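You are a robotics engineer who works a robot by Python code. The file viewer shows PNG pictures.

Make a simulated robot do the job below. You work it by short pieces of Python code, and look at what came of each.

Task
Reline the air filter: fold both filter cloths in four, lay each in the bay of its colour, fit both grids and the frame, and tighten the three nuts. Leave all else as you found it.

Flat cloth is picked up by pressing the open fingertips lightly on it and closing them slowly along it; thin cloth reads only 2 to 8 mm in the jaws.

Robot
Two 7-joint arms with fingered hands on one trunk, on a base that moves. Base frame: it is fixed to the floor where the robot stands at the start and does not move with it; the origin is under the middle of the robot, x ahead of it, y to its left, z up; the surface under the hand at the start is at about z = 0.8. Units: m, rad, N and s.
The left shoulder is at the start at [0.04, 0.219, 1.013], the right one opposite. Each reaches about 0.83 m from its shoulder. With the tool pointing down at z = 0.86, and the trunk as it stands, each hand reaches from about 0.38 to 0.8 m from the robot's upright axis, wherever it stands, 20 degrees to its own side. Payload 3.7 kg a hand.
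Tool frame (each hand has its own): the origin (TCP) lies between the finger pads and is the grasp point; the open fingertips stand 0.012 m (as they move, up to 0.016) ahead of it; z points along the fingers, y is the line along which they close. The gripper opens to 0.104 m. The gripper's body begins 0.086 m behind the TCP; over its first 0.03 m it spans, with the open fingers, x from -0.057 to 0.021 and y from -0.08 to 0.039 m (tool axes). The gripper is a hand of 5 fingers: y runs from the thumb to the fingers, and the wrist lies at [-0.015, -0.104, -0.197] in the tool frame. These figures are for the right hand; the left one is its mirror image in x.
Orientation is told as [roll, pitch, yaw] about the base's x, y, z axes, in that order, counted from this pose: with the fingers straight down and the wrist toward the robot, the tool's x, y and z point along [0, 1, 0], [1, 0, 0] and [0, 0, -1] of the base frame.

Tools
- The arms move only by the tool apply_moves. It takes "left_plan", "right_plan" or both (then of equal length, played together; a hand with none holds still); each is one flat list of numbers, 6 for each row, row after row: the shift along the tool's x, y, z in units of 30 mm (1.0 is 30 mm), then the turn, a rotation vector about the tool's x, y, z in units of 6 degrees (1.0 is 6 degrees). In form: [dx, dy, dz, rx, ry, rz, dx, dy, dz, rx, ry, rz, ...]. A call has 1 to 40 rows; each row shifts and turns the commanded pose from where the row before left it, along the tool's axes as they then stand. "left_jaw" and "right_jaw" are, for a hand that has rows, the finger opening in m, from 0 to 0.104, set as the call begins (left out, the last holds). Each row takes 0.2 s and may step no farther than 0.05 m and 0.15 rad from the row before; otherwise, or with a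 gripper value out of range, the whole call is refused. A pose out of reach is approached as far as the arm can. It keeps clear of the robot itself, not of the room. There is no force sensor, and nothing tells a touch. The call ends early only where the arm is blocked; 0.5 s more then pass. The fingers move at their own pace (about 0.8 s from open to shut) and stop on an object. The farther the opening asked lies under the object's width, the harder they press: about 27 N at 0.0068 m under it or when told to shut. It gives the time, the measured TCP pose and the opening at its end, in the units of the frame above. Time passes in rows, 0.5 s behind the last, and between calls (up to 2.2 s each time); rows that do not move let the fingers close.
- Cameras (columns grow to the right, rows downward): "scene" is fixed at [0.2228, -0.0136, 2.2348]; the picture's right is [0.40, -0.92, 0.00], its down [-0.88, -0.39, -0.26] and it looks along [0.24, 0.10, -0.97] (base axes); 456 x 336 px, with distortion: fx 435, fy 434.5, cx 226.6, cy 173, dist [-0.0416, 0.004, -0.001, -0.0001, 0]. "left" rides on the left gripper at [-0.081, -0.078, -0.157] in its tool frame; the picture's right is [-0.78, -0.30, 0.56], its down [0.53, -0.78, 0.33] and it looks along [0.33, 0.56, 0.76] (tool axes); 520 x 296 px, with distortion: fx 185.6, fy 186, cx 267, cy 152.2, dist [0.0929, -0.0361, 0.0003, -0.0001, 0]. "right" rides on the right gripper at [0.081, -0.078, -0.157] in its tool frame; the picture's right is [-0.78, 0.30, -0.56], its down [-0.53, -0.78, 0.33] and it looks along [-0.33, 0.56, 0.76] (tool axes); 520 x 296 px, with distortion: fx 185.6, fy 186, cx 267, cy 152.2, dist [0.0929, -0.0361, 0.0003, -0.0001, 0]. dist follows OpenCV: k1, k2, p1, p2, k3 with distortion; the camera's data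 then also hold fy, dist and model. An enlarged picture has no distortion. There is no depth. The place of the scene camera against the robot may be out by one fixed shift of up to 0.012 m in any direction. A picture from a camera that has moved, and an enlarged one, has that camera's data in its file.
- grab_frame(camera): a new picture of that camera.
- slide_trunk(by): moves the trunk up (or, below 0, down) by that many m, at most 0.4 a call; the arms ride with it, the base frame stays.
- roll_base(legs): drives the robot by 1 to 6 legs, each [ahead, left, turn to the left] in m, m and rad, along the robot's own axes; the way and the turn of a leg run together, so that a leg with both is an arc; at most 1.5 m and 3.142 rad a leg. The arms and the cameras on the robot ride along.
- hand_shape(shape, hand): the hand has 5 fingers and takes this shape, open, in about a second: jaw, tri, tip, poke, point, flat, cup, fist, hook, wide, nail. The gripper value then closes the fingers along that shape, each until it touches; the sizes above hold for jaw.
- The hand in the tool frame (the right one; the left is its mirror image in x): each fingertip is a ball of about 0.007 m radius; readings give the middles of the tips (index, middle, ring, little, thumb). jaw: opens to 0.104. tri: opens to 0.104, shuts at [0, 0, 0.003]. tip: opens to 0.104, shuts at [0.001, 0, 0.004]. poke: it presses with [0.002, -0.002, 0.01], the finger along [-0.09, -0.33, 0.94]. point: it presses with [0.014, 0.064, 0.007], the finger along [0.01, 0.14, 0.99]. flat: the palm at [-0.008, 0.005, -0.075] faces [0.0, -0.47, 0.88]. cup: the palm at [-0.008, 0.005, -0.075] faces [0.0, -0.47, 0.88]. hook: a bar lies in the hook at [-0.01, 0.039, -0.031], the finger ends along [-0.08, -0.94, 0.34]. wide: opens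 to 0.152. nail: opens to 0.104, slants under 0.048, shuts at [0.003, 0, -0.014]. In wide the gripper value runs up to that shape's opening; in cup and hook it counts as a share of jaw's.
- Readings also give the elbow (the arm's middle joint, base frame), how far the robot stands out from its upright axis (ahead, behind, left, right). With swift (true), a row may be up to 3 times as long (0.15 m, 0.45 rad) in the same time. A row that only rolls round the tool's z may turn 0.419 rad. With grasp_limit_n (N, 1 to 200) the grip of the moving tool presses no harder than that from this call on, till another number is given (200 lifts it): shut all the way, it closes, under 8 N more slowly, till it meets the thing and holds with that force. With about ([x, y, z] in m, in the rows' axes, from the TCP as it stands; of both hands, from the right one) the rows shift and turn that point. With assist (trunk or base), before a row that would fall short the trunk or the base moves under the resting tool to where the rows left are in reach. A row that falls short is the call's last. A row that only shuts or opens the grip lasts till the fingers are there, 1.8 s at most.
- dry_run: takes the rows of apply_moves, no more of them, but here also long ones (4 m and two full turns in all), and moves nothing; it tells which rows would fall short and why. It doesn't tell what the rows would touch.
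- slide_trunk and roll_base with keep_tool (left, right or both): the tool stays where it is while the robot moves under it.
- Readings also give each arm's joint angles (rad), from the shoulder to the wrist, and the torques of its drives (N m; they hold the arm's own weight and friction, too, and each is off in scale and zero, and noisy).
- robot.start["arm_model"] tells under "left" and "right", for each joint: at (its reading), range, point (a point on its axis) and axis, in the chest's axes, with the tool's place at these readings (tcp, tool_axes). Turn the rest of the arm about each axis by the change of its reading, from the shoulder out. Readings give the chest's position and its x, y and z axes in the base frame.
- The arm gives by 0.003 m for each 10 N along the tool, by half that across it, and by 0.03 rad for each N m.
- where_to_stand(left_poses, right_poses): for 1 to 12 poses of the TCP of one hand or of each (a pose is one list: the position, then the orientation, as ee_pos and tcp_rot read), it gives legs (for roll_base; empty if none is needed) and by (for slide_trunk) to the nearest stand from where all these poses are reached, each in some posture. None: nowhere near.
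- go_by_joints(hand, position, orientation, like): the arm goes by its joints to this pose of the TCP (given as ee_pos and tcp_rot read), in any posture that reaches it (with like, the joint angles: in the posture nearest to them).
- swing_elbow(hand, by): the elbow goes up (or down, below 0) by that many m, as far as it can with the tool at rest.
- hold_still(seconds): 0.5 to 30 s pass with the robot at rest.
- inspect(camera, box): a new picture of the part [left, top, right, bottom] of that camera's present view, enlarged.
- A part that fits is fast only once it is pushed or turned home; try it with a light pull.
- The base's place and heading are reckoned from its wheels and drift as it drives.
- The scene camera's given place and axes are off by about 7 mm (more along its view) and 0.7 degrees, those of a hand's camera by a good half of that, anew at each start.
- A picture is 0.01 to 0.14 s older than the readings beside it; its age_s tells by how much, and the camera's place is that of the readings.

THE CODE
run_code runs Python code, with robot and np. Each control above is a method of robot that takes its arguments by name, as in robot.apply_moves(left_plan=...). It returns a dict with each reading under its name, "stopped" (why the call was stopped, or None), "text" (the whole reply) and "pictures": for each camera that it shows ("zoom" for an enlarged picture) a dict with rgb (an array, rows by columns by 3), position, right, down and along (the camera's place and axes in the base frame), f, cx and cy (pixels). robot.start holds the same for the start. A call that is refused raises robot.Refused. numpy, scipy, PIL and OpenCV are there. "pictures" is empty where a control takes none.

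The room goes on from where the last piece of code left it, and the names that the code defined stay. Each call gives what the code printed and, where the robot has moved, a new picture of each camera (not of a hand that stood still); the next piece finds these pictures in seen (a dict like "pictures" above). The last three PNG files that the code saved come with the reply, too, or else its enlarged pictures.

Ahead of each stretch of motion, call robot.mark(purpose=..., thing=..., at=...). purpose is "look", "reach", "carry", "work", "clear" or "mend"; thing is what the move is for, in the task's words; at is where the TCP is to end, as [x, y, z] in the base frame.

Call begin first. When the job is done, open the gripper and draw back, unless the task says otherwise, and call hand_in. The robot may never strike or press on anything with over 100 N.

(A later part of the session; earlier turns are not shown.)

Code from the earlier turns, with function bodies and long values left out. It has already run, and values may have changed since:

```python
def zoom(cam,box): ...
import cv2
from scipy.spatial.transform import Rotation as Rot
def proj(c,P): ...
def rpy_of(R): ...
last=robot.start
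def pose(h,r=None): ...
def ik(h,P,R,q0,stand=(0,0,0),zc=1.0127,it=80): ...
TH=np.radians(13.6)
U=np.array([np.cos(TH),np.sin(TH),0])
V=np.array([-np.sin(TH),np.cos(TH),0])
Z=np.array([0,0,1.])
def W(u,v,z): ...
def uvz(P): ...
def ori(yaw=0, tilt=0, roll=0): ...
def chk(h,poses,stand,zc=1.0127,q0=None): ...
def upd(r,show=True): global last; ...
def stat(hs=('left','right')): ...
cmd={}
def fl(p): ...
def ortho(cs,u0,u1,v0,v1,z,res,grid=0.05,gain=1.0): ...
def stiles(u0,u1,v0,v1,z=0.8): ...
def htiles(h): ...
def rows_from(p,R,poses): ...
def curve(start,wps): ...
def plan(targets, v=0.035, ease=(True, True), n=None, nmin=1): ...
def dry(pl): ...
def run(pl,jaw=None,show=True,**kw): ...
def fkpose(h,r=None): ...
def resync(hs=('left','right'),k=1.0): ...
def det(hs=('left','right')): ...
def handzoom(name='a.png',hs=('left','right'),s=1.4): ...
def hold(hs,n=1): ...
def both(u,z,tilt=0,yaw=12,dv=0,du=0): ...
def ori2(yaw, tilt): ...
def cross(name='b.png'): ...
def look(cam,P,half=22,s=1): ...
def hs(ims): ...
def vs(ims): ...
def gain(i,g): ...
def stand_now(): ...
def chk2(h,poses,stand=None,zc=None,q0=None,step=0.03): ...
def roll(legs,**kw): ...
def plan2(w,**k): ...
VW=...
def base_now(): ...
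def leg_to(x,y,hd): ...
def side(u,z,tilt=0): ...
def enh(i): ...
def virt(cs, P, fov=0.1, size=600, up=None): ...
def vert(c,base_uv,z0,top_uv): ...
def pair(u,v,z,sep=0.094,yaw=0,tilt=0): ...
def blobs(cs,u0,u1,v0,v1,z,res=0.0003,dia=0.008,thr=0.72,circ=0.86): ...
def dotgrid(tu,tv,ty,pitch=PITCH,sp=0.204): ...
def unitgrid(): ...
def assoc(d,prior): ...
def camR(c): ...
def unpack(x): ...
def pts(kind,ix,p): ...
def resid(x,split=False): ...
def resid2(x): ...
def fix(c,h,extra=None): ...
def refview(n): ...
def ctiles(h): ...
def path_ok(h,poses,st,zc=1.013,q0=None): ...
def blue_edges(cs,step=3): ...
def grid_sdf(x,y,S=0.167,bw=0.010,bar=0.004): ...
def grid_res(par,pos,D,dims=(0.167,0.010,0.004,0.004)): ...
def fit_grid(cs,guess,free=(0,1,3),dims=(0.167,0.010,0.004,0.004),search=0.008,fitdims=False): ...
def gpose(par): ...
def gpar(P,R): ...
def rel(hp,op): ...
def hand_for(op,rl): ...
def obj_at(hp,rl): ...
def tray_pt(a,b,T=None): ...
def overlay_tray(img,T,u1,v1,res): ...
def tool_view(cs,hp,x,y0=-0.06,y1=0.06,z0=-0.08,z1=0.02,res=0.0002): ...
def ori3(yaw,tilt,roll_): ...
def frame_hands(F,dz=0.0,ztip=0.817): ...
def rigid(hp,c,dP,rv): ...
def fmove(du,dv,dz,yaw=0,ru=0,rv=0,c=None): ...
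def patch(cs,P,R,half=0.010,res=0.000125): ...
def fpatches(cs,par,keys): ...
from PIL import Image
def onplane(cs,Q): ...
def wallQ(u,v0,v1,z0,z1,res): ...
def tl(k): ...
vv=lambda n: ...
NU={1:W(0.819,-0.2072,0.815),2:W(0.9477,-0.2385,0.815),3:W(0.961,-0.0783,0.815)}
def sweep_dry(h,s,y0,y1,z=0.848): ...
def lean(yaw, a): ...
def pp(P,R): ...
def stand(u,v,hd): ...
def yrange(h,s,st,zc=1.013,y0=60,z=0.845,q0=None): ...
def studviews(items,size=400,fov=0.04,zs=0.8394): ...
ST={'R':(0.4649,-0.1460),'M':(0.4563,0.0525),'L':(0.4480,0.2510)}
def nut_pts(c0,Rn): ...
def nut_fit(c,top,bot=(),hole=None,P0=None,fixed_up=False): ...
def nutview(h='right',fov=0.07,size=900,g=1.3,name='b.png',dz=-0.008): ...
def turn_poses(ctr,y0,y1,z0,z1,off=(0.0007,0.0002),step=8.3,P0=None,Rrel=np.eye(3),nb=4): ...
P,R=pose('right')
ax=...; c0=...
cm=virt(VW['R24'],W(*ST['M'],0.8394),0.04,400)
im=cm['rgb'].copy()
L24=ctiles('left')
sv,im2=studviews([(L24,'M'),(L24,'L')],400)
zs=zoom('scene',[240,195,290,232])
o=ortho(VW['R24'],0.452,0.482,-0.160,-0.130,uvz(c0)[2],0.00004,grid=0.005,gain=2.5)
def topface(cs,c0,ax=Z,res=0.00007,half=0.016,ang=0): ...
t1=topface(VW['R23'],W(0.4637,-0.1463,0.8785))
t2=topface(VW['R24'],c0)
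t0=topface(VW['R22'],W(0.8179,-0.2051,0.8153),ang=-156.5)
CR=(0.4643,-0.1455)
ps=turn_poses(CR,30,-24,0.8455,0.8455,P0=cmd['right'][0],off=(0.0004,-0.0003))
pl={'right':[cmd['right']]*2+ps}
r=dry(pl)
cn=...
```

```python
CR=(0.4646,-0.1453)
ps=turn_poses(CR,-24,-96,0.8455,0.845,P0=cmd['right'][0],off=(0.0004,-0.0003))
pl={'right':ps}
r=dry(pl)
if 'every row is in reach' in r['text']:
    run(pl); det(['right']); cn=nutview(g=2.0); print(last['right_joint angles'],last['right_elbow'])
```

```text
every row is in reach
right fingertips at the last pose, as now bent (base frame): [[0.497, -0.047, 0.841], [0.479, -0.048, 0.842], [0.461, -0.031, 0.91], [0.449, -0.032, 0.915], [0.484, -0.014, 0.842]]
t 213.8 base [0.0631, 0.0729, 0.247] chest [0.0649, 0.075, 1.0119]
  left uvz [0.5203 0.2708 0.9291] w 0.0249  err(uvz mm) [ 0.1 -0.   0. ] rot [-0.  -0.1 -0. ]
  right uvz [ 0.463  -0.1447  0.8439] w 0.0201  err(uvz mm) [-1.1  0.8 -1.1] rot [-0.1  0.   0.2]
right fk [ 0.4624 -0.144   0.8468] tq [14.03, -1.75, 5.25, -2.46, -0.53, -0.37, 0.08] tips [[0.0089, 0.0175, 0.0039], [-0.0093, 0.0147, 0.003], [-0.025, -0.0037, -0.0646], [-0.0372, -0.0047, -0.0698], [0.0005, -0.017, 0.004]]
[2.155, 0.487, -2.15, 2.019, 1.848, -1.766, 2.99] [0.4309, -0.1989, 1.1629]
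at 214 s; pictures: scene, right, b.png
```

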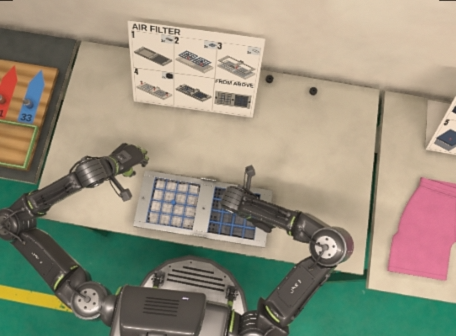

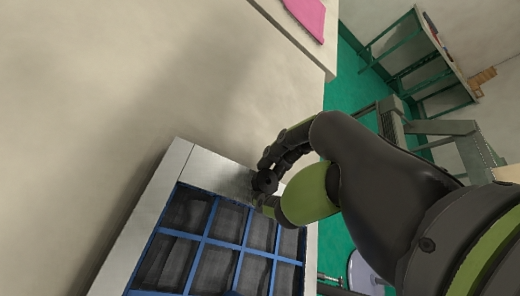

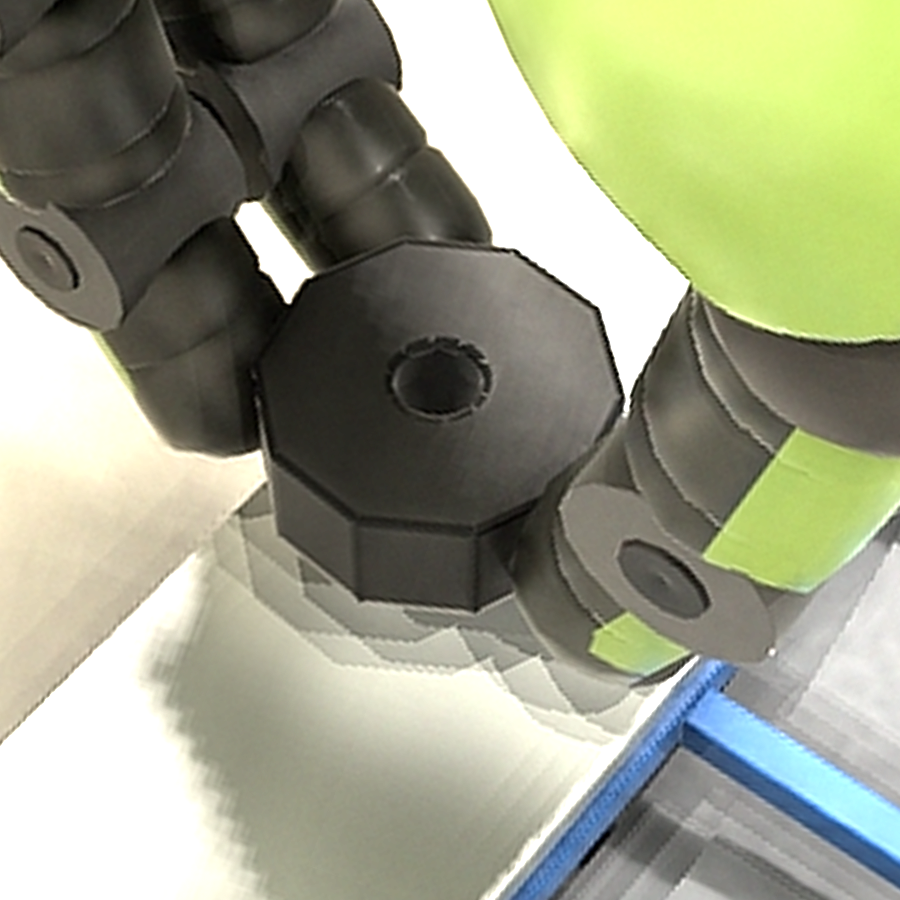

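```python
P,R=pose('right')
c0,ax=nut_fit(cn,[(406,239),(514,251),(598,307),(624,396),(476,527),(357,518),(272,456),(258,367),(303,282)],[(360,599),(477,610),(280,533)],(440,379),P+0.002*Z)
print('in tool',(R.T@(c0-P)).round(4),(R.T@ax).round(3))
VW['R25']=ctiles('right')
print(uvz(np.asarray(cn['position'])))
```

```text
nut top [ 0.4645 -0.1447  0.8465] tilt about u,v [ 1.3 -0.6] ang 15.4 rms 1.8
in tool [ 0.0014 -0.0002 -0.0026] [-0.01   0.025 -1.   ]
[ 0.55162718 -0.07036822  0.99845058]
at 214 s; pictures: 3103_zoom.png, 3104_zoom.png, 3105_zoom.png
```

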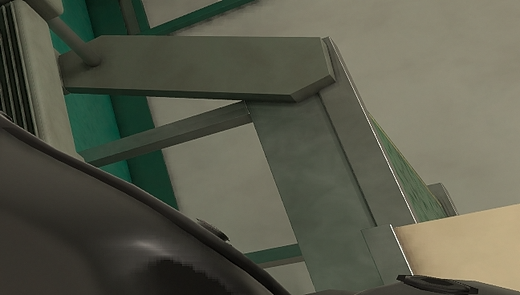

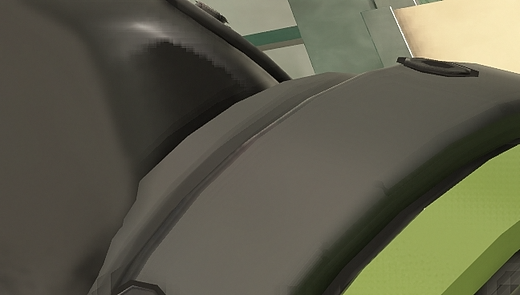

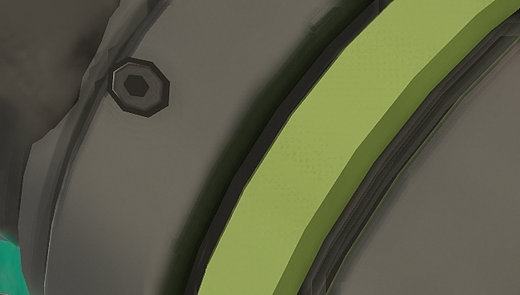

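```python
def yaw_of(R): 
    y=uvz(R[:,1]); return np.degrees(np.arctan2(y[1],y[0]))
def roll_rows(dyaw,step,lead=1):
    n=1
    def prof(n):
        w=np.ones(n)
        if n>4: w[0]=0.45; w[1]=0.85; w[-1]=0.45; w[-2]=0.85
        return w
    while abs(dyaw)/prof(n).sum()>step: n+=1
    d=prof(n)/prof(n).sum()*dyaw
    rows=[0.0]*6*lead
    for a in d: rows+=[0.0,0.0,0.0,0.0,0.0,float(-a/6)]
    return rows
def spin(h,dyaw,step,jaw,lead=1,show=False):
    r=robot.apply_moves(**{h+'_plan':roll_rows(dyaw,step,lead),h+'_jaw':jaw})
    P,R=cmd[h]; cmd[h]=(P,R@Rot.from_euler('z',np.radians(-dyaw)).as_matrix()); upd(r,show); return r
def snap(h='right',fov=0.06,size=600,dz=-0.004):
    # few tiles around the fingertips only
    cs=[fix(zoom(h,b),h) for b in ([[222,158,309,207],[222,140,309,189],[222,176,309,225]] if h=='right' else [[225,158,312,207],[225,140,312,189],[225,176,312,225]])]
    c=virt(cs,pose(h)[0]+dz*Z,fov,size); c['tiles']=cs; return c
def show(cs,name='b.png',g=1.6):
    Image.fromarray(np.clip(np.hstack([c['rgb'] for c in cs])*g,0,255).astype(np.uint8)).save(name)
rr=robot.dry_run(right_plan=roll_rows(252,18,1)); print(rr['text'][:300])
if 'every row is in reach' in rr['text']:
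    spin('right',252,18,0.039,1,True); s1=snap(); print(last['right_joint angles'])
    show([s1])
```

```text
every row is in reach
right fingertips at the last pose, as now bent (base frame): [[0.468, -0.037, 0.841], [0.473, -0.02, 0.842], [0.495, -0.008, 0.91], [0.498, 0.004, 0.915], [0.503, -0.036, 0.842]]
t 218.4 base [0.0631, 0.0729, 0.247] chest [0.0641, 0.0747, 1.0118]
  left uvz [0.5206 0.2705 0.9295] w 0.0249  err(uvz mm) [ 0.4 -0.3  0.4] rot [-0.  -0.1 -0. ]
  right uvz [ 0.466  -0.1446  0.8458] w 0.0396  err(uvz mm) [1.8 0.9 0.8] rot [0.  0.1 0.2]
[1.841, 0.798, -1.854, 1.641, 2.361, -1.689, -1.901]
at 218 s; pictures: scene, right, b.png
```

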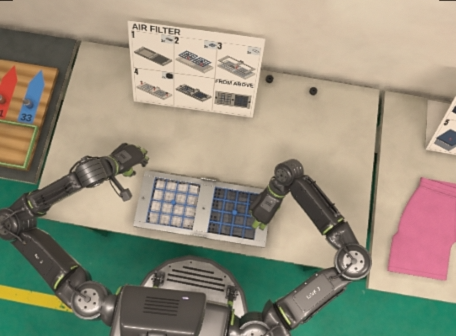

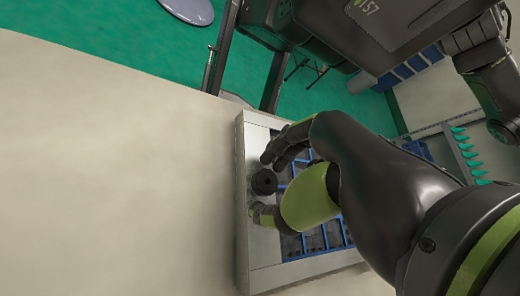

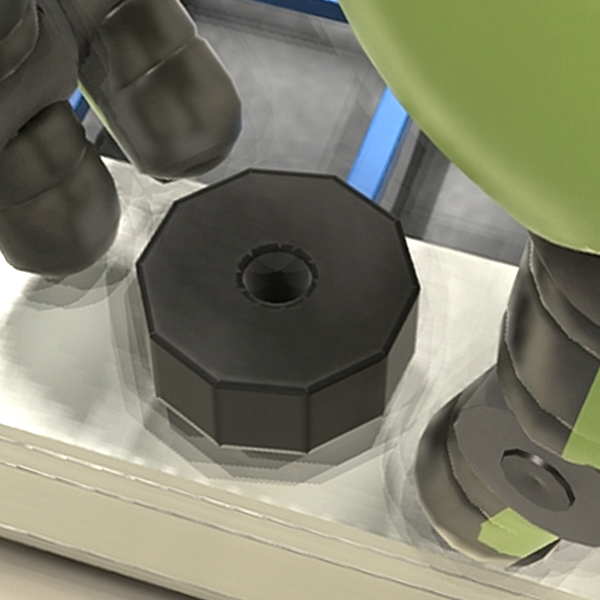

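```python
from scipy.ndimage import map_coordinates, gaussian_filter
def nut_auto(c,P0,ang0=None,tilt=True,draw=True,zprior=None):
    # silhouette fit: dark nut against what is brighter, plus the dark rim lines of the top face
    g=gaussian_filter(np.log(c['rgb'].astype(float).mean(2)+8),1.0)
    def model(x):
        Rn=Rot.from_rotvec(x[3]*U+x[4]*V).as_matrix()@Rot.from_euler('z',TH+x[5]).as_matrix()
        T,B=nut_pts(W(*x[:3]),Rn); return proj(c,T),proj(c,B),T,Rn
    def segs(x):
        t,b,T,Rn=model(x); c0=W(*x[:3]); out=[]
        for i in range(10):
            j=(i+1)%10; n=(T[i]+T[j])/2-c0; front=n@(np.asarray(c['position'])-T[i])>0
            out.append((b[i],b[j]) if front else (t[i],t[j]))
        return out,t.mean(0)*0.5+b.mean(0)*0.5
    s_=np.linspace(0.15,0.85,8)
    def score(x,d):
        sg,m=segs(x); sc=0
        for a,b in sg:
            p=a+(b-a)*s_[:,None]; n=np.array([b[1]-a[1],a[0]-b[0]]); n/=np.linalg.norm(n)+1e-9
            if n@((a+b)/2-m)<0: n=-n
            f=lambda q:map_coordinates(g,[q[:,1],q[:,0]],order=1,mode='nearest')
            sc+=np.clip(f(p+d*n)-f(p-d*n),-0.1,0.8).mean()
        return -sc
    from scipy.optimize import minimize
    sc_=np.array([.001,.001,.001,.03,.03,.05]); best=None
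    for a in (np.radians([0,9,18,27]) if ang0 is None else [np.radians(ang0)]):
        x=np.r_[uvz(P0),0,0,a]
        for d in (14,6,2.5):
            idx=[0,1,5] if d>10 else ([0,1,2,3,4,5] if tilt else [0,1,2,5])
            def f(y,x=x):
                xx=x.copy(); xx[idx]+=y*sc_[idx]; return score(xx,d)+0.01*((xx[2]-uvz(P0)[2])/0.002)**2
            s=minimize(f,np.zeros(len(idx)),method='Nelder-Mead',options=dict(initial_simplex=np.vstack([np.zeros(len(idx)),np.eye(len(idx))*(1.0 if d>10 else 0.5)]),xatol=0.01,fatol=1e-4,maxiter=600))
            x=x.copy(); x[idx]+=s.x*sc_[idx]
        if best is None or s.fun<best[0]: best=(s.fun,x)
    x=best[1]; print('nut top',x[:3].round(4),'tilt',np.degrees(x[3:5]).round(1),'ang',round(np.degrees(x[5])%36,1),'score',round(-best[0],2))
    if draw:
        t,b,_,_=model(x)
        for p in t: cv2.circle(c['rgb'],tuple(np.round(p).astype(int)),2,(160,0,0),-1)
    return x
x1=nut_auto(s1,W(0.465,-0.1455,0.847),tilt=False)
cmd['right']=(cmd['right'][0],cmd['right'][1])
spin('right',-252,9.5,0.017,2,True); s2=snap(); det(['right'])
x2=nut_auto(s2,W(0.465,-0.1455,0.847),tilt=False)
show([s1,s2])
```

```text
nut top [ 0.4646 -0.1471  0.8481] tilt [0. 0.] ang 15.8 score 6.81
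t 225.3 base [0.0631, 0.0729, 0.247] chest [0.0639, 0.0752, 1.0101]
  left uvz [0.5206 0.2704 0.931 ] w 0.0249  err(uvz mm) [ 0.4 -0.4  1.9] rot [ 0.1 -0.3  0.1]
  right uvz [ 0.4634 -0.1432  0.8449] w 0.0192  err(uvz mm) [-0.7  2.4 -0.1] rot [-0.2 -0.  -0.1]
right fk [ 0.4623 -0.1438  0.8459] tq [13.15, -1.37, 5.37, -2.6, -0.66, -0.55, 0.11] tips [[0.0085, 0.0174, 0.0038], [-0.0094, 0.0162, 0.0039], [-0.0245, -0.0049, -0.0668], [-0.0365, -0.0048, -0.0706], [0.0012, -0.0168, 0.0024]]
nut top [ 0.4649 -0.1451  0.8482] tilt [0. 0.] ang 15.6 score 4.61
at 225 s; pictures: scene, right, b.png
```

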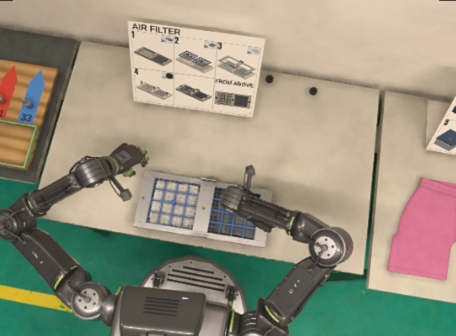

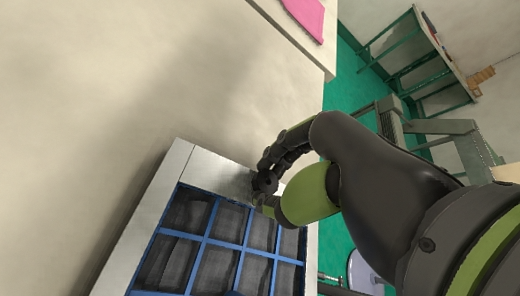

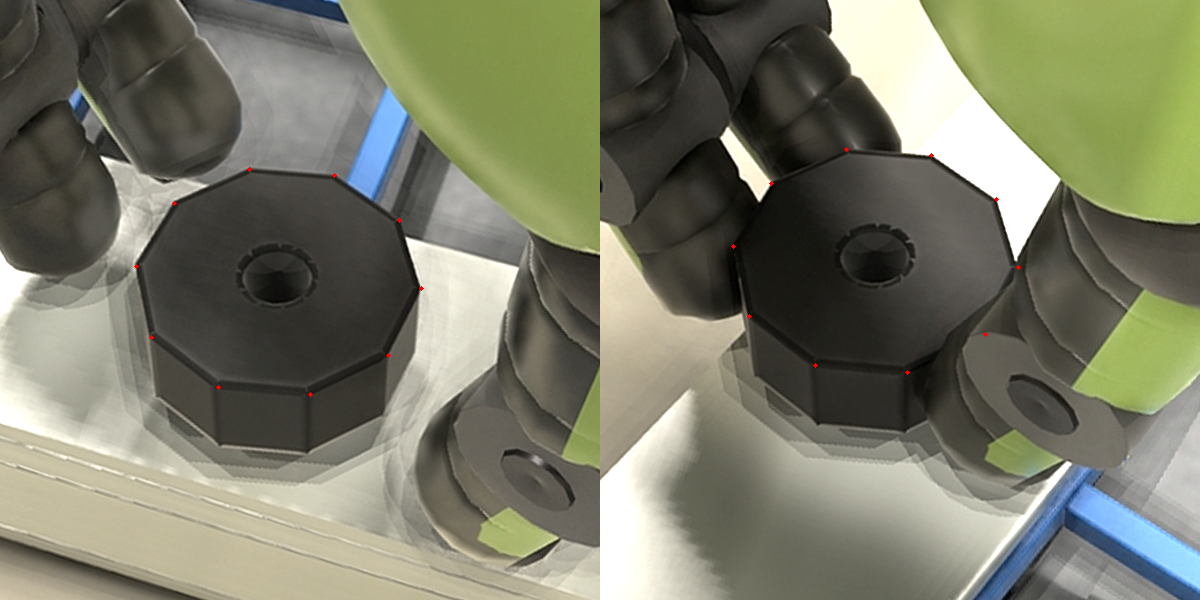

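```python
VW['R26']=ctiles('right')
def orth(cs,u0,u1,v0,v1,z,res):
    us=np.arange(u1,u0,-res); vs_=np.arange(v1,v0,-res); VV,UU=np.meshgrid(vs_,us)
    return onplane(cs,UU[...,None]*U+VV[...,None]*V+z*Z)[0]
res=0.0002
A=orth(VW['R25'],0.42,0.57,-0.19,-0.05,0.826,res); B=orth(VW['R26'],0.42,0.57,-0.19,-0.05,0.826,res)
Image.fromarray(np.clip(np.hstack([A,B])*1.6,0,255).astype(np.uint8)).save('a.png')
```

```text
at 225 s; pictures: a.png
```

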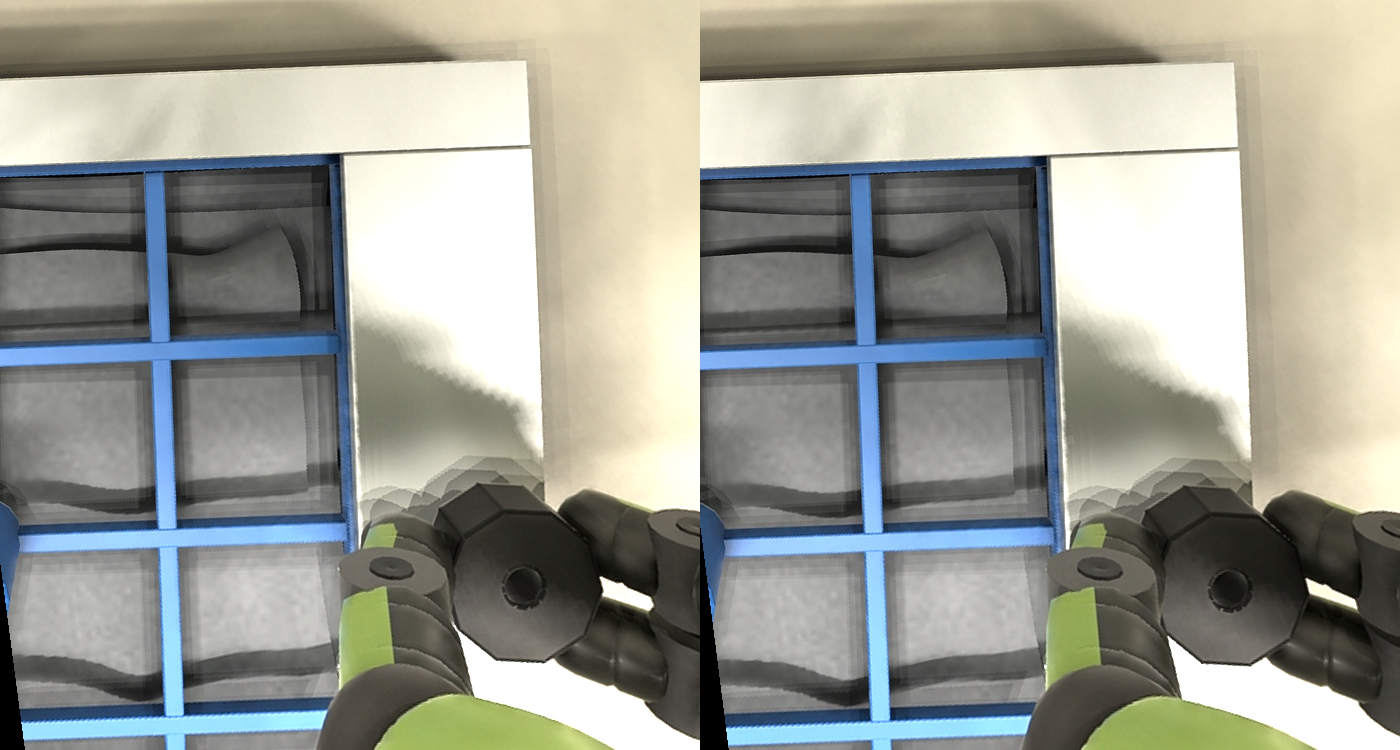

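```python
P,R=cmd['right']
run({'right':[(P+0.0015*Z,R),(P+0.0035*Z,R)]}); det(['right'])
VW['R27']=ctiles('right'); s3=snap(); x3=nut_auto(s3,W(0.465,-0.1455,0.849),tilt=False)
C=orth(VW['R27'],0.42,0.57,-0.19,-0.05,0.826,res)
Image.fromarray(np.clip(np.hstack([B,C])*1.6,0,255).astype(np.uint8)).save('a.png')
show([s2,s3])
```

```text
t 226.2 base [0.0631, 0.0729, 0.247] chest [0.0656, 0.0749, 1.0106]
  left uvz [0.5207 0.2714 0.928 ] w 0.0249  err(uvz mm) [ 0.6  0.6 -1.1] rot [ 0.  -0.1  0.1]
  right uvz [ 0.4651 -0.1435  0.8471] w 0.0201  err(uvz mm) [ 0.9  2.1 -1.4] rot [-0.1  0.1  0.2]
right fk [ 0.4632 -0.1447  0.8473] tq [16.0, -1.19, 6.42, -2.33, -0.73, -1.11, 0.17] tips [[0.0077, 0.0176, 0.0041], [-0.0091, 0.0168, 0.0029], [-0.0245, -0.0049, -0.0668], [-0.0365, -0.0048, -0.0706], [0.0012, -0.0168, 0.0024]]
nut top [ 0.4651 -0.1443  0.849 ] tilt [0. 0.] ang 14.4 score 4.52
at 226 s; pictures: scene, a.png, b.png
```

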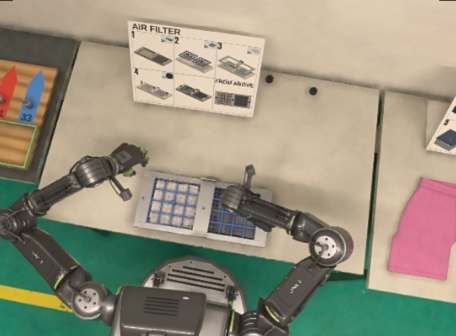

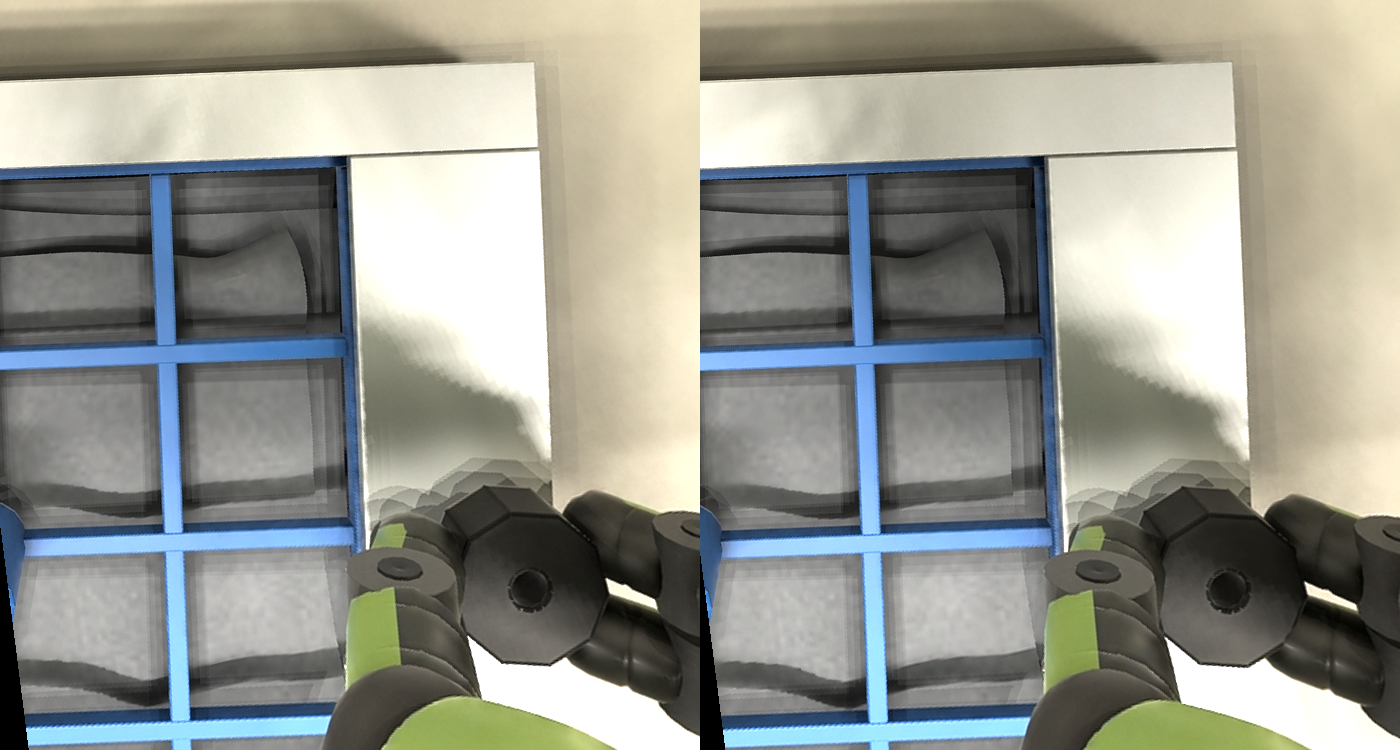

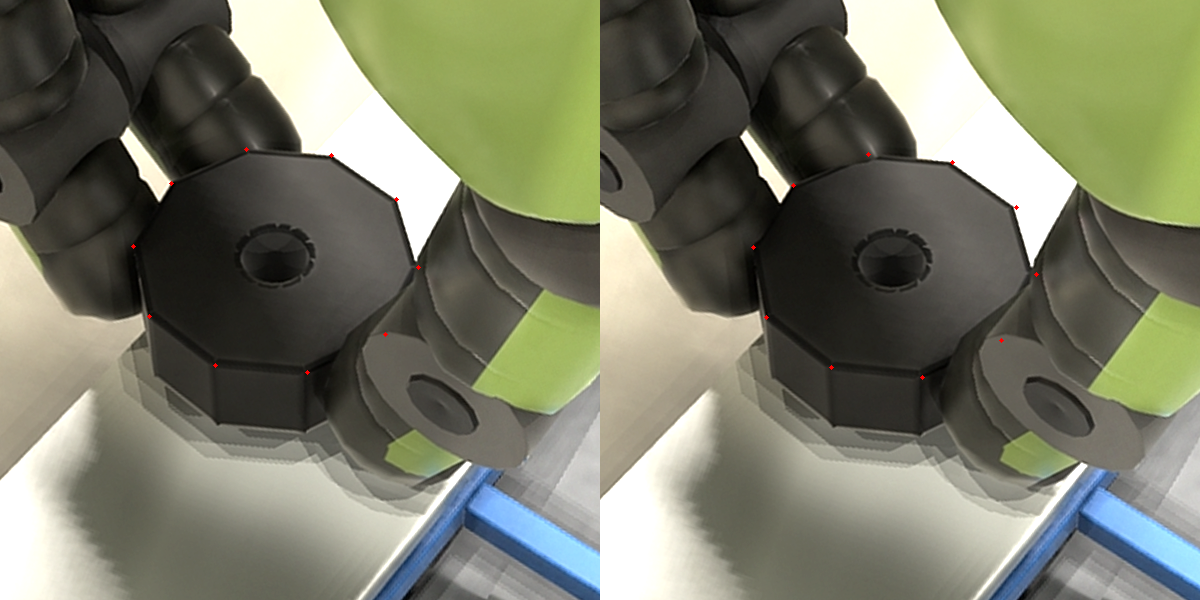

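```python
def reg(A,B,box):
    x0,y0,x1,y1=box
    f=lambda I:cv2.GaussianBlur(np.log(I.mean(2)+10).astype(np.float32),(0,0),1.0)
    a=f(A); b=f(B); m=14
    r=cv2.matchTemplate(b[y0-m:y1+m,x0-m:x1+m],a[y0:y1,x0:x1],cv2.TM_CCOEFF_NORMED)
    j,i=np.unravel_index(r.argmax(),r.shape)
    sub=lambda l,c,rr:0.5*(l-rr)/(l-2*c+rr)
    return np.round([i-m+sub(r[j,i-1],r[j,i],r[j,i+1]),j-m+sub(r[j-1,i],r[j,i],r[j+1,i])],1),round(float(r.max()),3)
for nm,X in (('B',B),('C',C)):
    print(nm,'grid',reg(A,X,(120,490,230,590)),reg(A,X,(280,480,365,570)),reg(A,X,(290,300,380,390)),'corner',reg(A,X,(480,30,560,180)),'nut hole',reg(A,X,(490,555,560,620)),'nut far',reg(A,X,(480,630,570,690)),'nut near',reg(A,X,(440,465,550,520)))
zs=zoom('scene',[250,200,280,222]); Image.fromarray(np.clip(zs['rgb']*1.5,0,255).astype(np.uint8)).save('a.png')
```

```text
B grid (array([6.1, 4. ]), 0.998) (array([7.4, 4. ]), 0.977) (array([6.9, 2.9]), 0.997) corner (array([7.7, 2.2]), 0.997) nut hole (array([5.9, 2.8]), 0.989) nut far (array([7. , 2.8]), 0.954) nut near (array([6.9, 2.5]), 0.992)
C grid (array([3.7, 5.2]), 0.996) (array([5.6, 5. ]), 0.964) (array([4.8, 3.4]), 0.994) corner (array([5.8, 2.2]), 0.996) nut hole (array([3.9, 4. ]), 0.981) nut far (array([4.9, 4.2]), 0.945) nut near (array([5.2, 3.5]), 0.992)
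at 226 s; pictures: a.png
```

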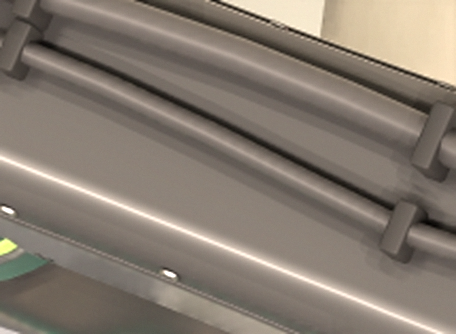

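```python
def spin(h,dyaw,step,jaw,lead=1,show=False,to=None):
    rows=roll_rows(dyaw,step,lead); P,R=cmd[h]
    if to is not None:
        rows[:3]=[float(a) for a in R.T@(to-P)/0.03]; P=to
    kw={h+'_plan':rows}
    if jaw is not None: kw[h+'_jaw']=jaw
    r=robot.apply_moves(**kw)
    cmd[h]=(P,R@Rot.from_euler('z',np.radians(-dyaw)).as_matrix()); upd(r,show); return r
TB=[140,165,200,235]
def trayshot(): return zoom('scene',[130,168,200,220])['rgb'].astype(np.float32)
T0=trayshot()
def traymove():
    T=trayshot(); a=cv2.cvtColor(T0,cv2.COLOR_RGB2GRAY); b=cv2.cvtColor(T,cv2.COLOR_RGB2GRAY)
    r=cv2.matchTemplate(b,a[110:290,110:330],cv2.TM_CCOEFF_NORMED); j,i=np.unravel_index(r.argmax(),r.shape)
    return (int(i-110),int(j-110),round(float(r.max()),2))
def descent():
    cs=ctiles('right'); X=orth(cs,0.42,0.57,-0.19,-0.05,0.826,res)
    try:
        g=reg(A,X,(280,480,365,570))[0]; g0=reg(A,X,(120,490,230,590))[0]
    except Exception as e: g=g0=None
    return X,g,g0
robot.mark(purpose='work',thing='first nut',at=[float(x) for x in W(0.4645,-0.1458,0.842)])
zc=0.8443; snaps=[]
for d in (-234,-270):
    spin('right',252,18,0.039,1,to=W(0.4643,-0.1460,zc)); 
    spin('right',d,9.5,0.017,2); s=snap(); snaps.append(s)
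    x=nut_auto(s,W(0.465,-0.1455,0.847),tilt=False)
    print('yaw',round(yaw_of(cmd['right'][1])),'rel',round((np.degrees(x[5])-yaw_of(cmd['right'][1]))%36,1),'tray',traymove(),last['right_joint torques'],last['right_gripper_width'])
    zc-=0.0007
X,g,g0=descent(); print(g,g0,reg(A,X,(490,555,560,620)),reg(A,X,(440,465,550,520)))
Image.fromarray(np.clip(np.hstack([A,X])*1.6,0,255).astype(np.uint8)).save('a.png')
show(snaps)
```

```text
nut top [ 0.4642 -0.145   0.8463] tilt [0. 0.] ang 34.9 score 3.9
yaw -78 rel 4.9 tray (0, 0, 1.0) [13.07, -1.76, 4.87, -1.98, -0.66, -1.23, 0.19] 0.0195
nut top [ 0.4651 -0.1446  0.848 ] tilt [0. 0.] ang 17.5 score 4.52
yaw -96 rel 5.5 tray (0, 0, 1.0) [12.54, -1.15, 5.08, -1.75, -0.51, -0.42, 0.04] 0.0195
[6.5 5.8] [5.8 6.2] (array([2.8, 0.1]), 0.963) (array([3.8, 0.8]), 0.965)
at 249 s; pictures: scene, a.png, b.png
```

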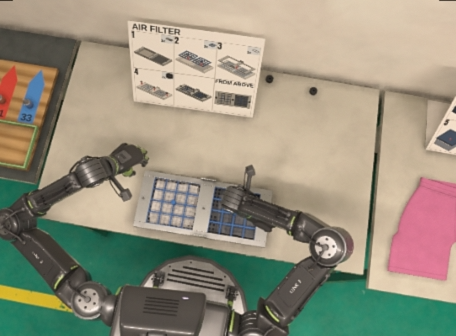

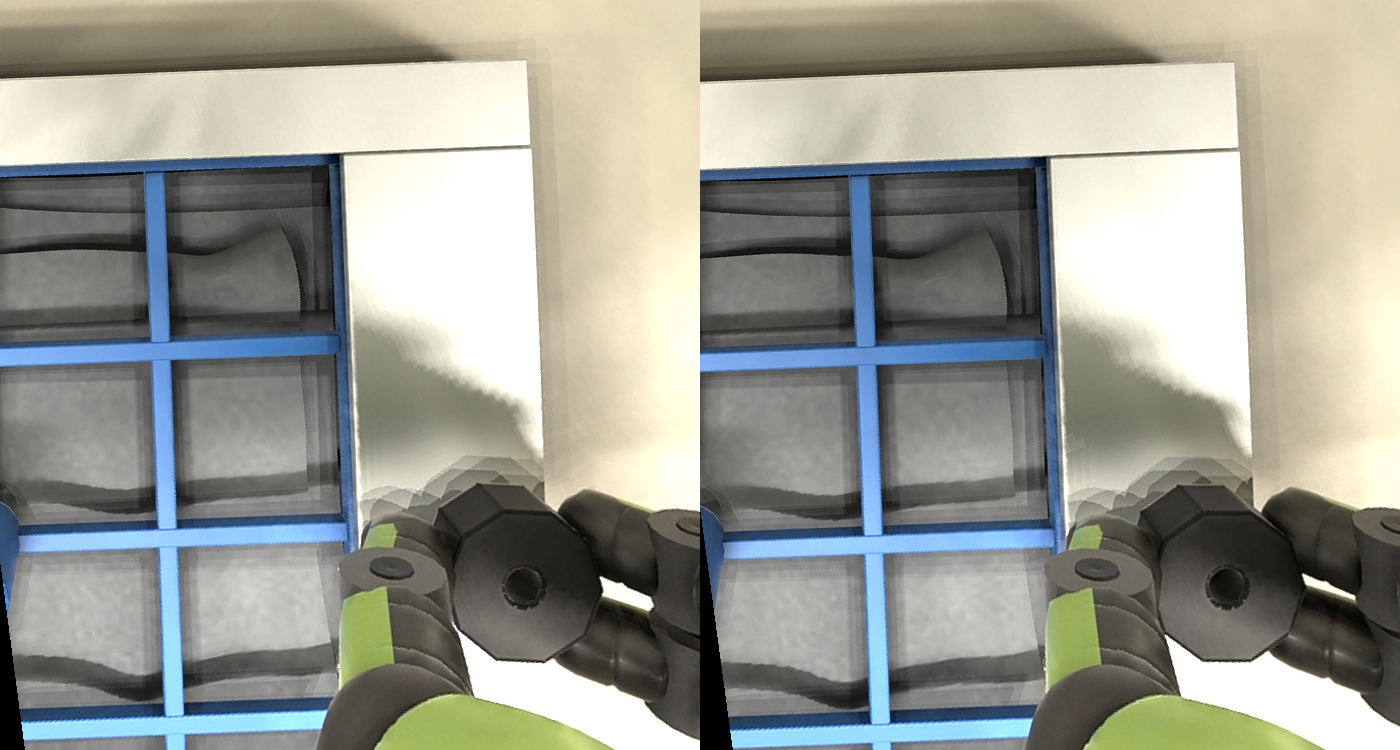

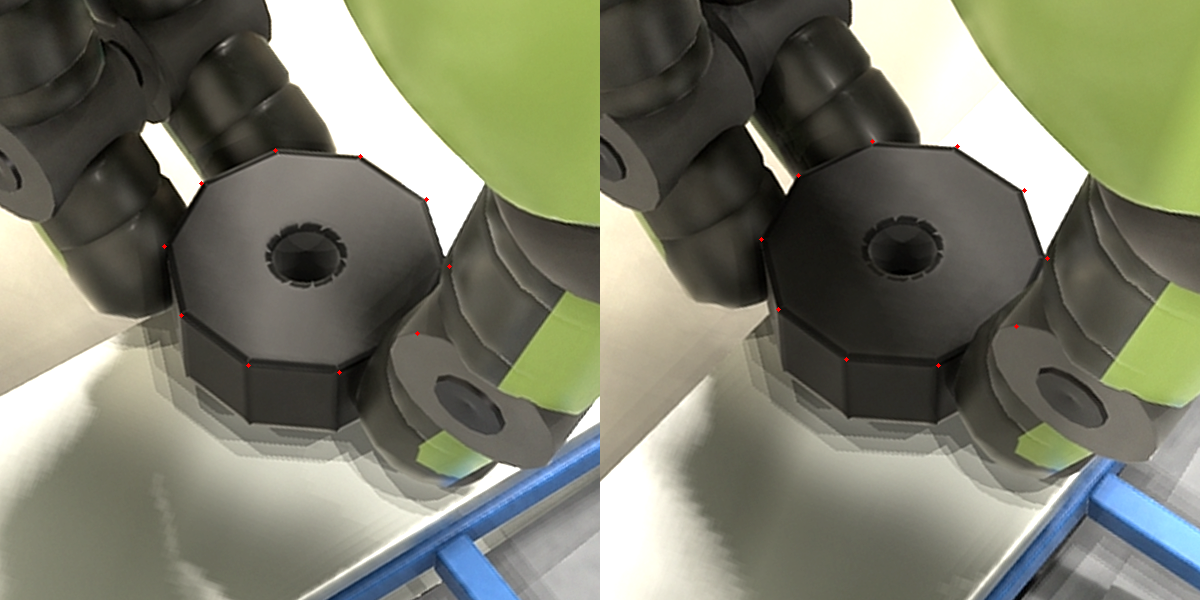

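```python
def relang(s,h='right',ctr=None,z=0.846):
    x=nut_auto(s,W(ctr[0],ctr[1],z),tilt=False); return round((np.degrees(x[5])-yaw_of(cmd[h][1]))%36,1),x
snaps=[]; prev=5.5
for d in (-234,-270):
    spin('right',252,18,0.039,1,to=W(0.4643,-0.1460,zc)); 
    spin('right',d,9.5,0.017,2); s=snap(); snaps.append(s)
    a,x=relang(s,ctr=(0.465,-0.1455)); tm=traymove()
    print('yaw',round(yaw_of(cmd['right'][1])),'rel',a,'tray',tm,last['right_joint torques'],last['right_gripper_width'])
    zc-=0.0005
    if abs((a-prev+18)%36-18)>5 or abs(tm[0])+abs(tm[1])>2: break
    prev=a
X,g,g0=descent()
try: print(g,g0,reg(A,X,(490,555,560,620)),reg(A,X,(440,465,550,520)))
except Exception as e: print(e)
Image.fromarray(np.clip(np.hstack([A,X])*1.6,0,255).astype(np.uint8)).save('a.png')
show(snaps,g=2.5)
```

```text
nut top [ 0.465  -0.1446  0.8455] tilt [0. 0.] ang 34.7 score 4.0
yaw -78 rel 4.7 tray (0, 0, 1.0) [13.58, -2.26, 5.55, -2.42, -0.74, -0.42, 0.14] 0.0197
nut top [ 0.4654 -0.1439  0.8453] tilt [0. 0.] ang 24.9 score 4.22
yaw -96 rel 12.9 tray (0, 0, 1.0) [13.29, -1.84, 5.06, -1.42, 0.12, -0.53, 0.06] 0.0193
[1.7 1.1] [1.4 1.3] (array([-7.9, -8.6]), 0.917) (array([-8.7, -5.8]), 0.91)
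at 273 s; pictures: scene, a.png, b.png
```

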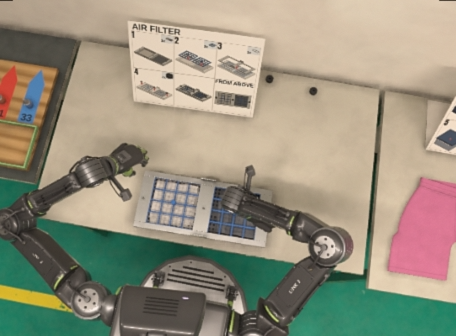

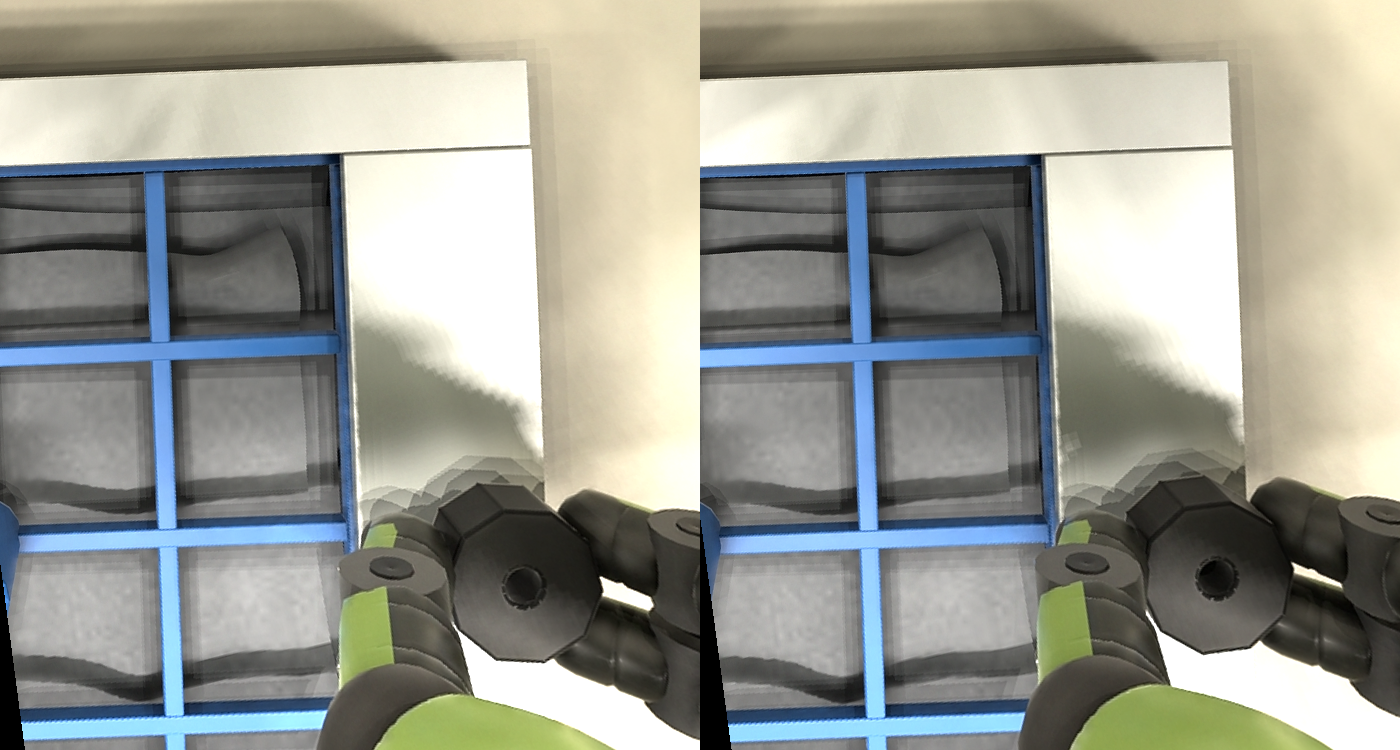

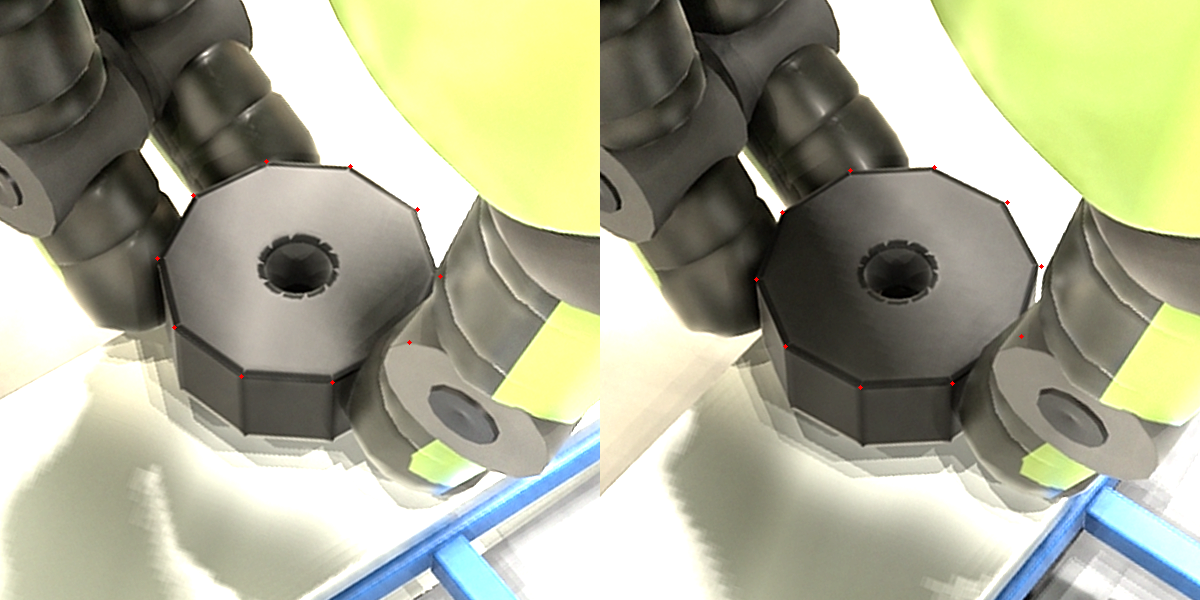

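```python
det(['right'])
spin('right',80,18,0.039,1,to=W(0.4646,-0.1458,0.8420)); sa=snap(); a,x=relang(sa,ctr=(0.465,-0.1455),z=0.844); print('rel',a,last['right_joint torques'])
spin('right',-54,7,0.014,2); sb=snap(); a,x=relang(sb,ctr=(0.465,-0.1455),z=0.844); print('rel',a,last['right_joint torques'],traymove(),last['right_gripper_width'])
det(['right']); stat()
show([sa,sb],g=2.0)
```

```text
right fk [ 0.4636 -0.1451  0.8442] tq [13.29, -1.84, 5.06, -1.42, 0.12, -0.53, 0.06] tips [[0.0092, 0.0164, 0.0038], [-0.008, 0.017, 0.0038], [-0.0252, -0.0038, -0.0659], [-0.0371, -0.0045, -0.0701], [-0.0013, -0.0183, 0.0028]]
nut top [ 0.4638 -0.1462  0.8453] tilt [0. 0.] ang 24.9 score 6.58
rel 4.9 [10.35, -4.55, 5.51, -1.47, -0.67, -0.3, 0.1]
nut top [ 0.4648 -0.1451  0.8458] tilt [0. 0.] ang 29.4 score 4.63
rel 27.4 [12.41, -1.32, 4.44, -0.99, 0.07, -1.17, 0.15] (0, 0, 1.0) 0.0188
right fk [ 0.4639 -0.1436  0.8438] tq [12.41, -1.32, 4.44, -0.99, 0.07, -1.17, 0.15] tips [[0.0087, 0.0156, 0.003], [-0.0084, 0.0167, 0.0031], [-0.0247, -0.0037, -0.066], [-0.0371, -0.006, -0.0713], [-0.0053, -0.0177, 0.0013]]
t 279.1 base [0.0631, 0.0729, 0.247] chest [0.065, 0.0754, 1.0113]
  left uvz [0.5222 0.2704 0.9287] w 0.0249  err(uvz mm) [ 2.1 -0.4 -0.4] rot [ 0.  -0.1  0.1]
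  right uvz [ 0.4658 -0.1433  0.8425] w 0.0188  err(uvz mm) [1.2 2.5 0.5] rot [-0.1 -0.2  0.6]
at 279 s; pictures: scene, right, b.png
```

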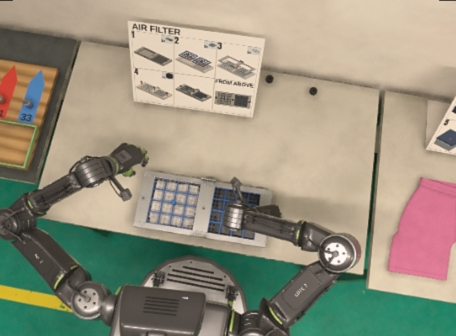

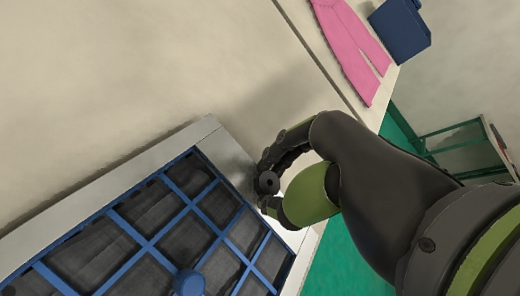

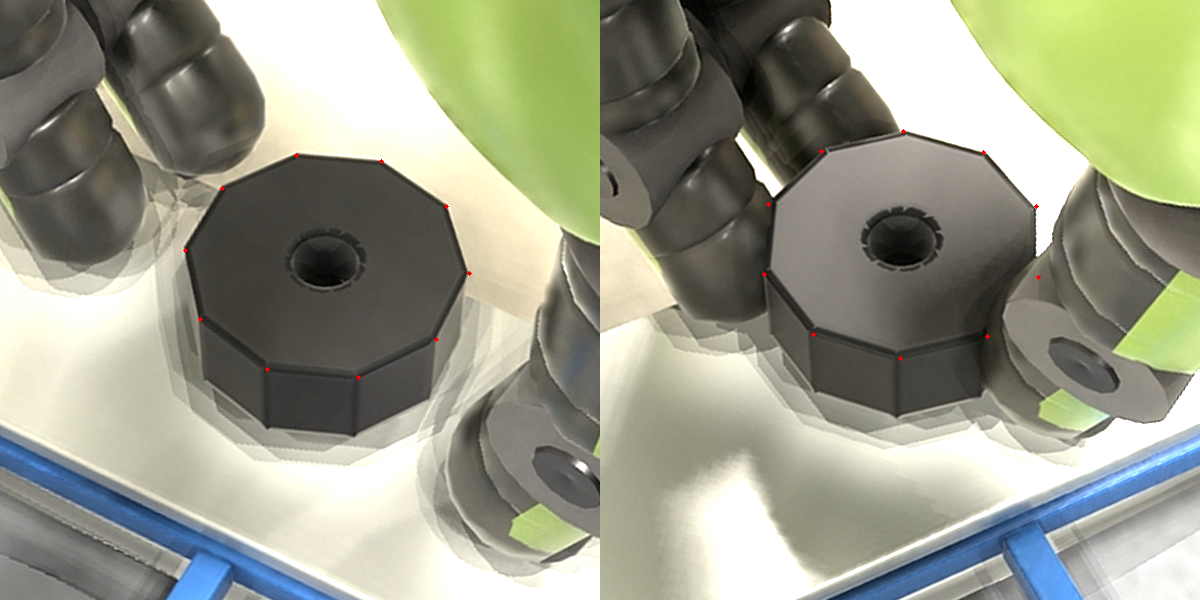

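```python
ct=virt(VW['R21'],NU[1],0.06,600); print('on the table:',end=' '); nut_auto(ct,W(0.8177,-0.2055,0.815),tilt=False)
spin('right',58,18,0.039,1); sa=snap(); a,x=relang(sa,ctr=(0.465,-0.1455),z=0.844); print('rel',a,last['right_joint torques'])
spin('right',-36,7,0.014,2); sb=snap(); a,x=relang(sb,ctr=(0.465,-0.1455),z=0.844); print('rel',a,last['right_joint torques'],traymove(),last['right_gripper_width'])
det(['right']); stat()
show([sa,sb],g=2.0)
```

```text
on the table: nut top [ 0.8174 -0.2051  0.8156] tilt [0. 0.] ang 27.4 score 7.43
nut top [ 0.4637 -0.1458  0.8453] tilt [0. 0.] ang 28.7 score 6.51
rel 4.7 [10.17, -3.75, 5.11, -1.03, -0.72, -0.13, 0.07]
nut top [ 0.4628 -0.1456  0.8443] tilt [0. 0.] ang 27.9 score 4.58
rel 3.9 [11.32, -2.35, 4.15, -1.31, -0.44, -1.16, 0.1] (0, 0, 1.0) 0.0168
right fk [ 0.4646 -0.144   0.8445] tq [11.32, -2.35, 4.15, -1.31, -0.44, -1.16, 0.1] tips [[0.0095, 0.0141, 0.004], [-0.0088, 0.017, 0.0046], [-0.0248, -0.004, -0.0647], [-0.037, -0.0052, -0.0703], [-0.0013, -0.0178, 0.0029]]
t 283.9 base [0.0631, 0.0729, 0.247] chest [0.0652, 0.0755, 1.0107]
  left uvz [0.5207 0.2697 0.9296] w 0.0249  err(uvz mm) [ 0.6 -1.1  0.5] rot [ 0.  -0.1  0.1]
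  right uvz [ 0.4664 -0.1439  0.8425] w 0.0168  err(uvz mm) [1.8 1.9 0.5] rot [ 0.2 -0.2  0.5]
at 284 s; pictures: scene, right, b.png
```

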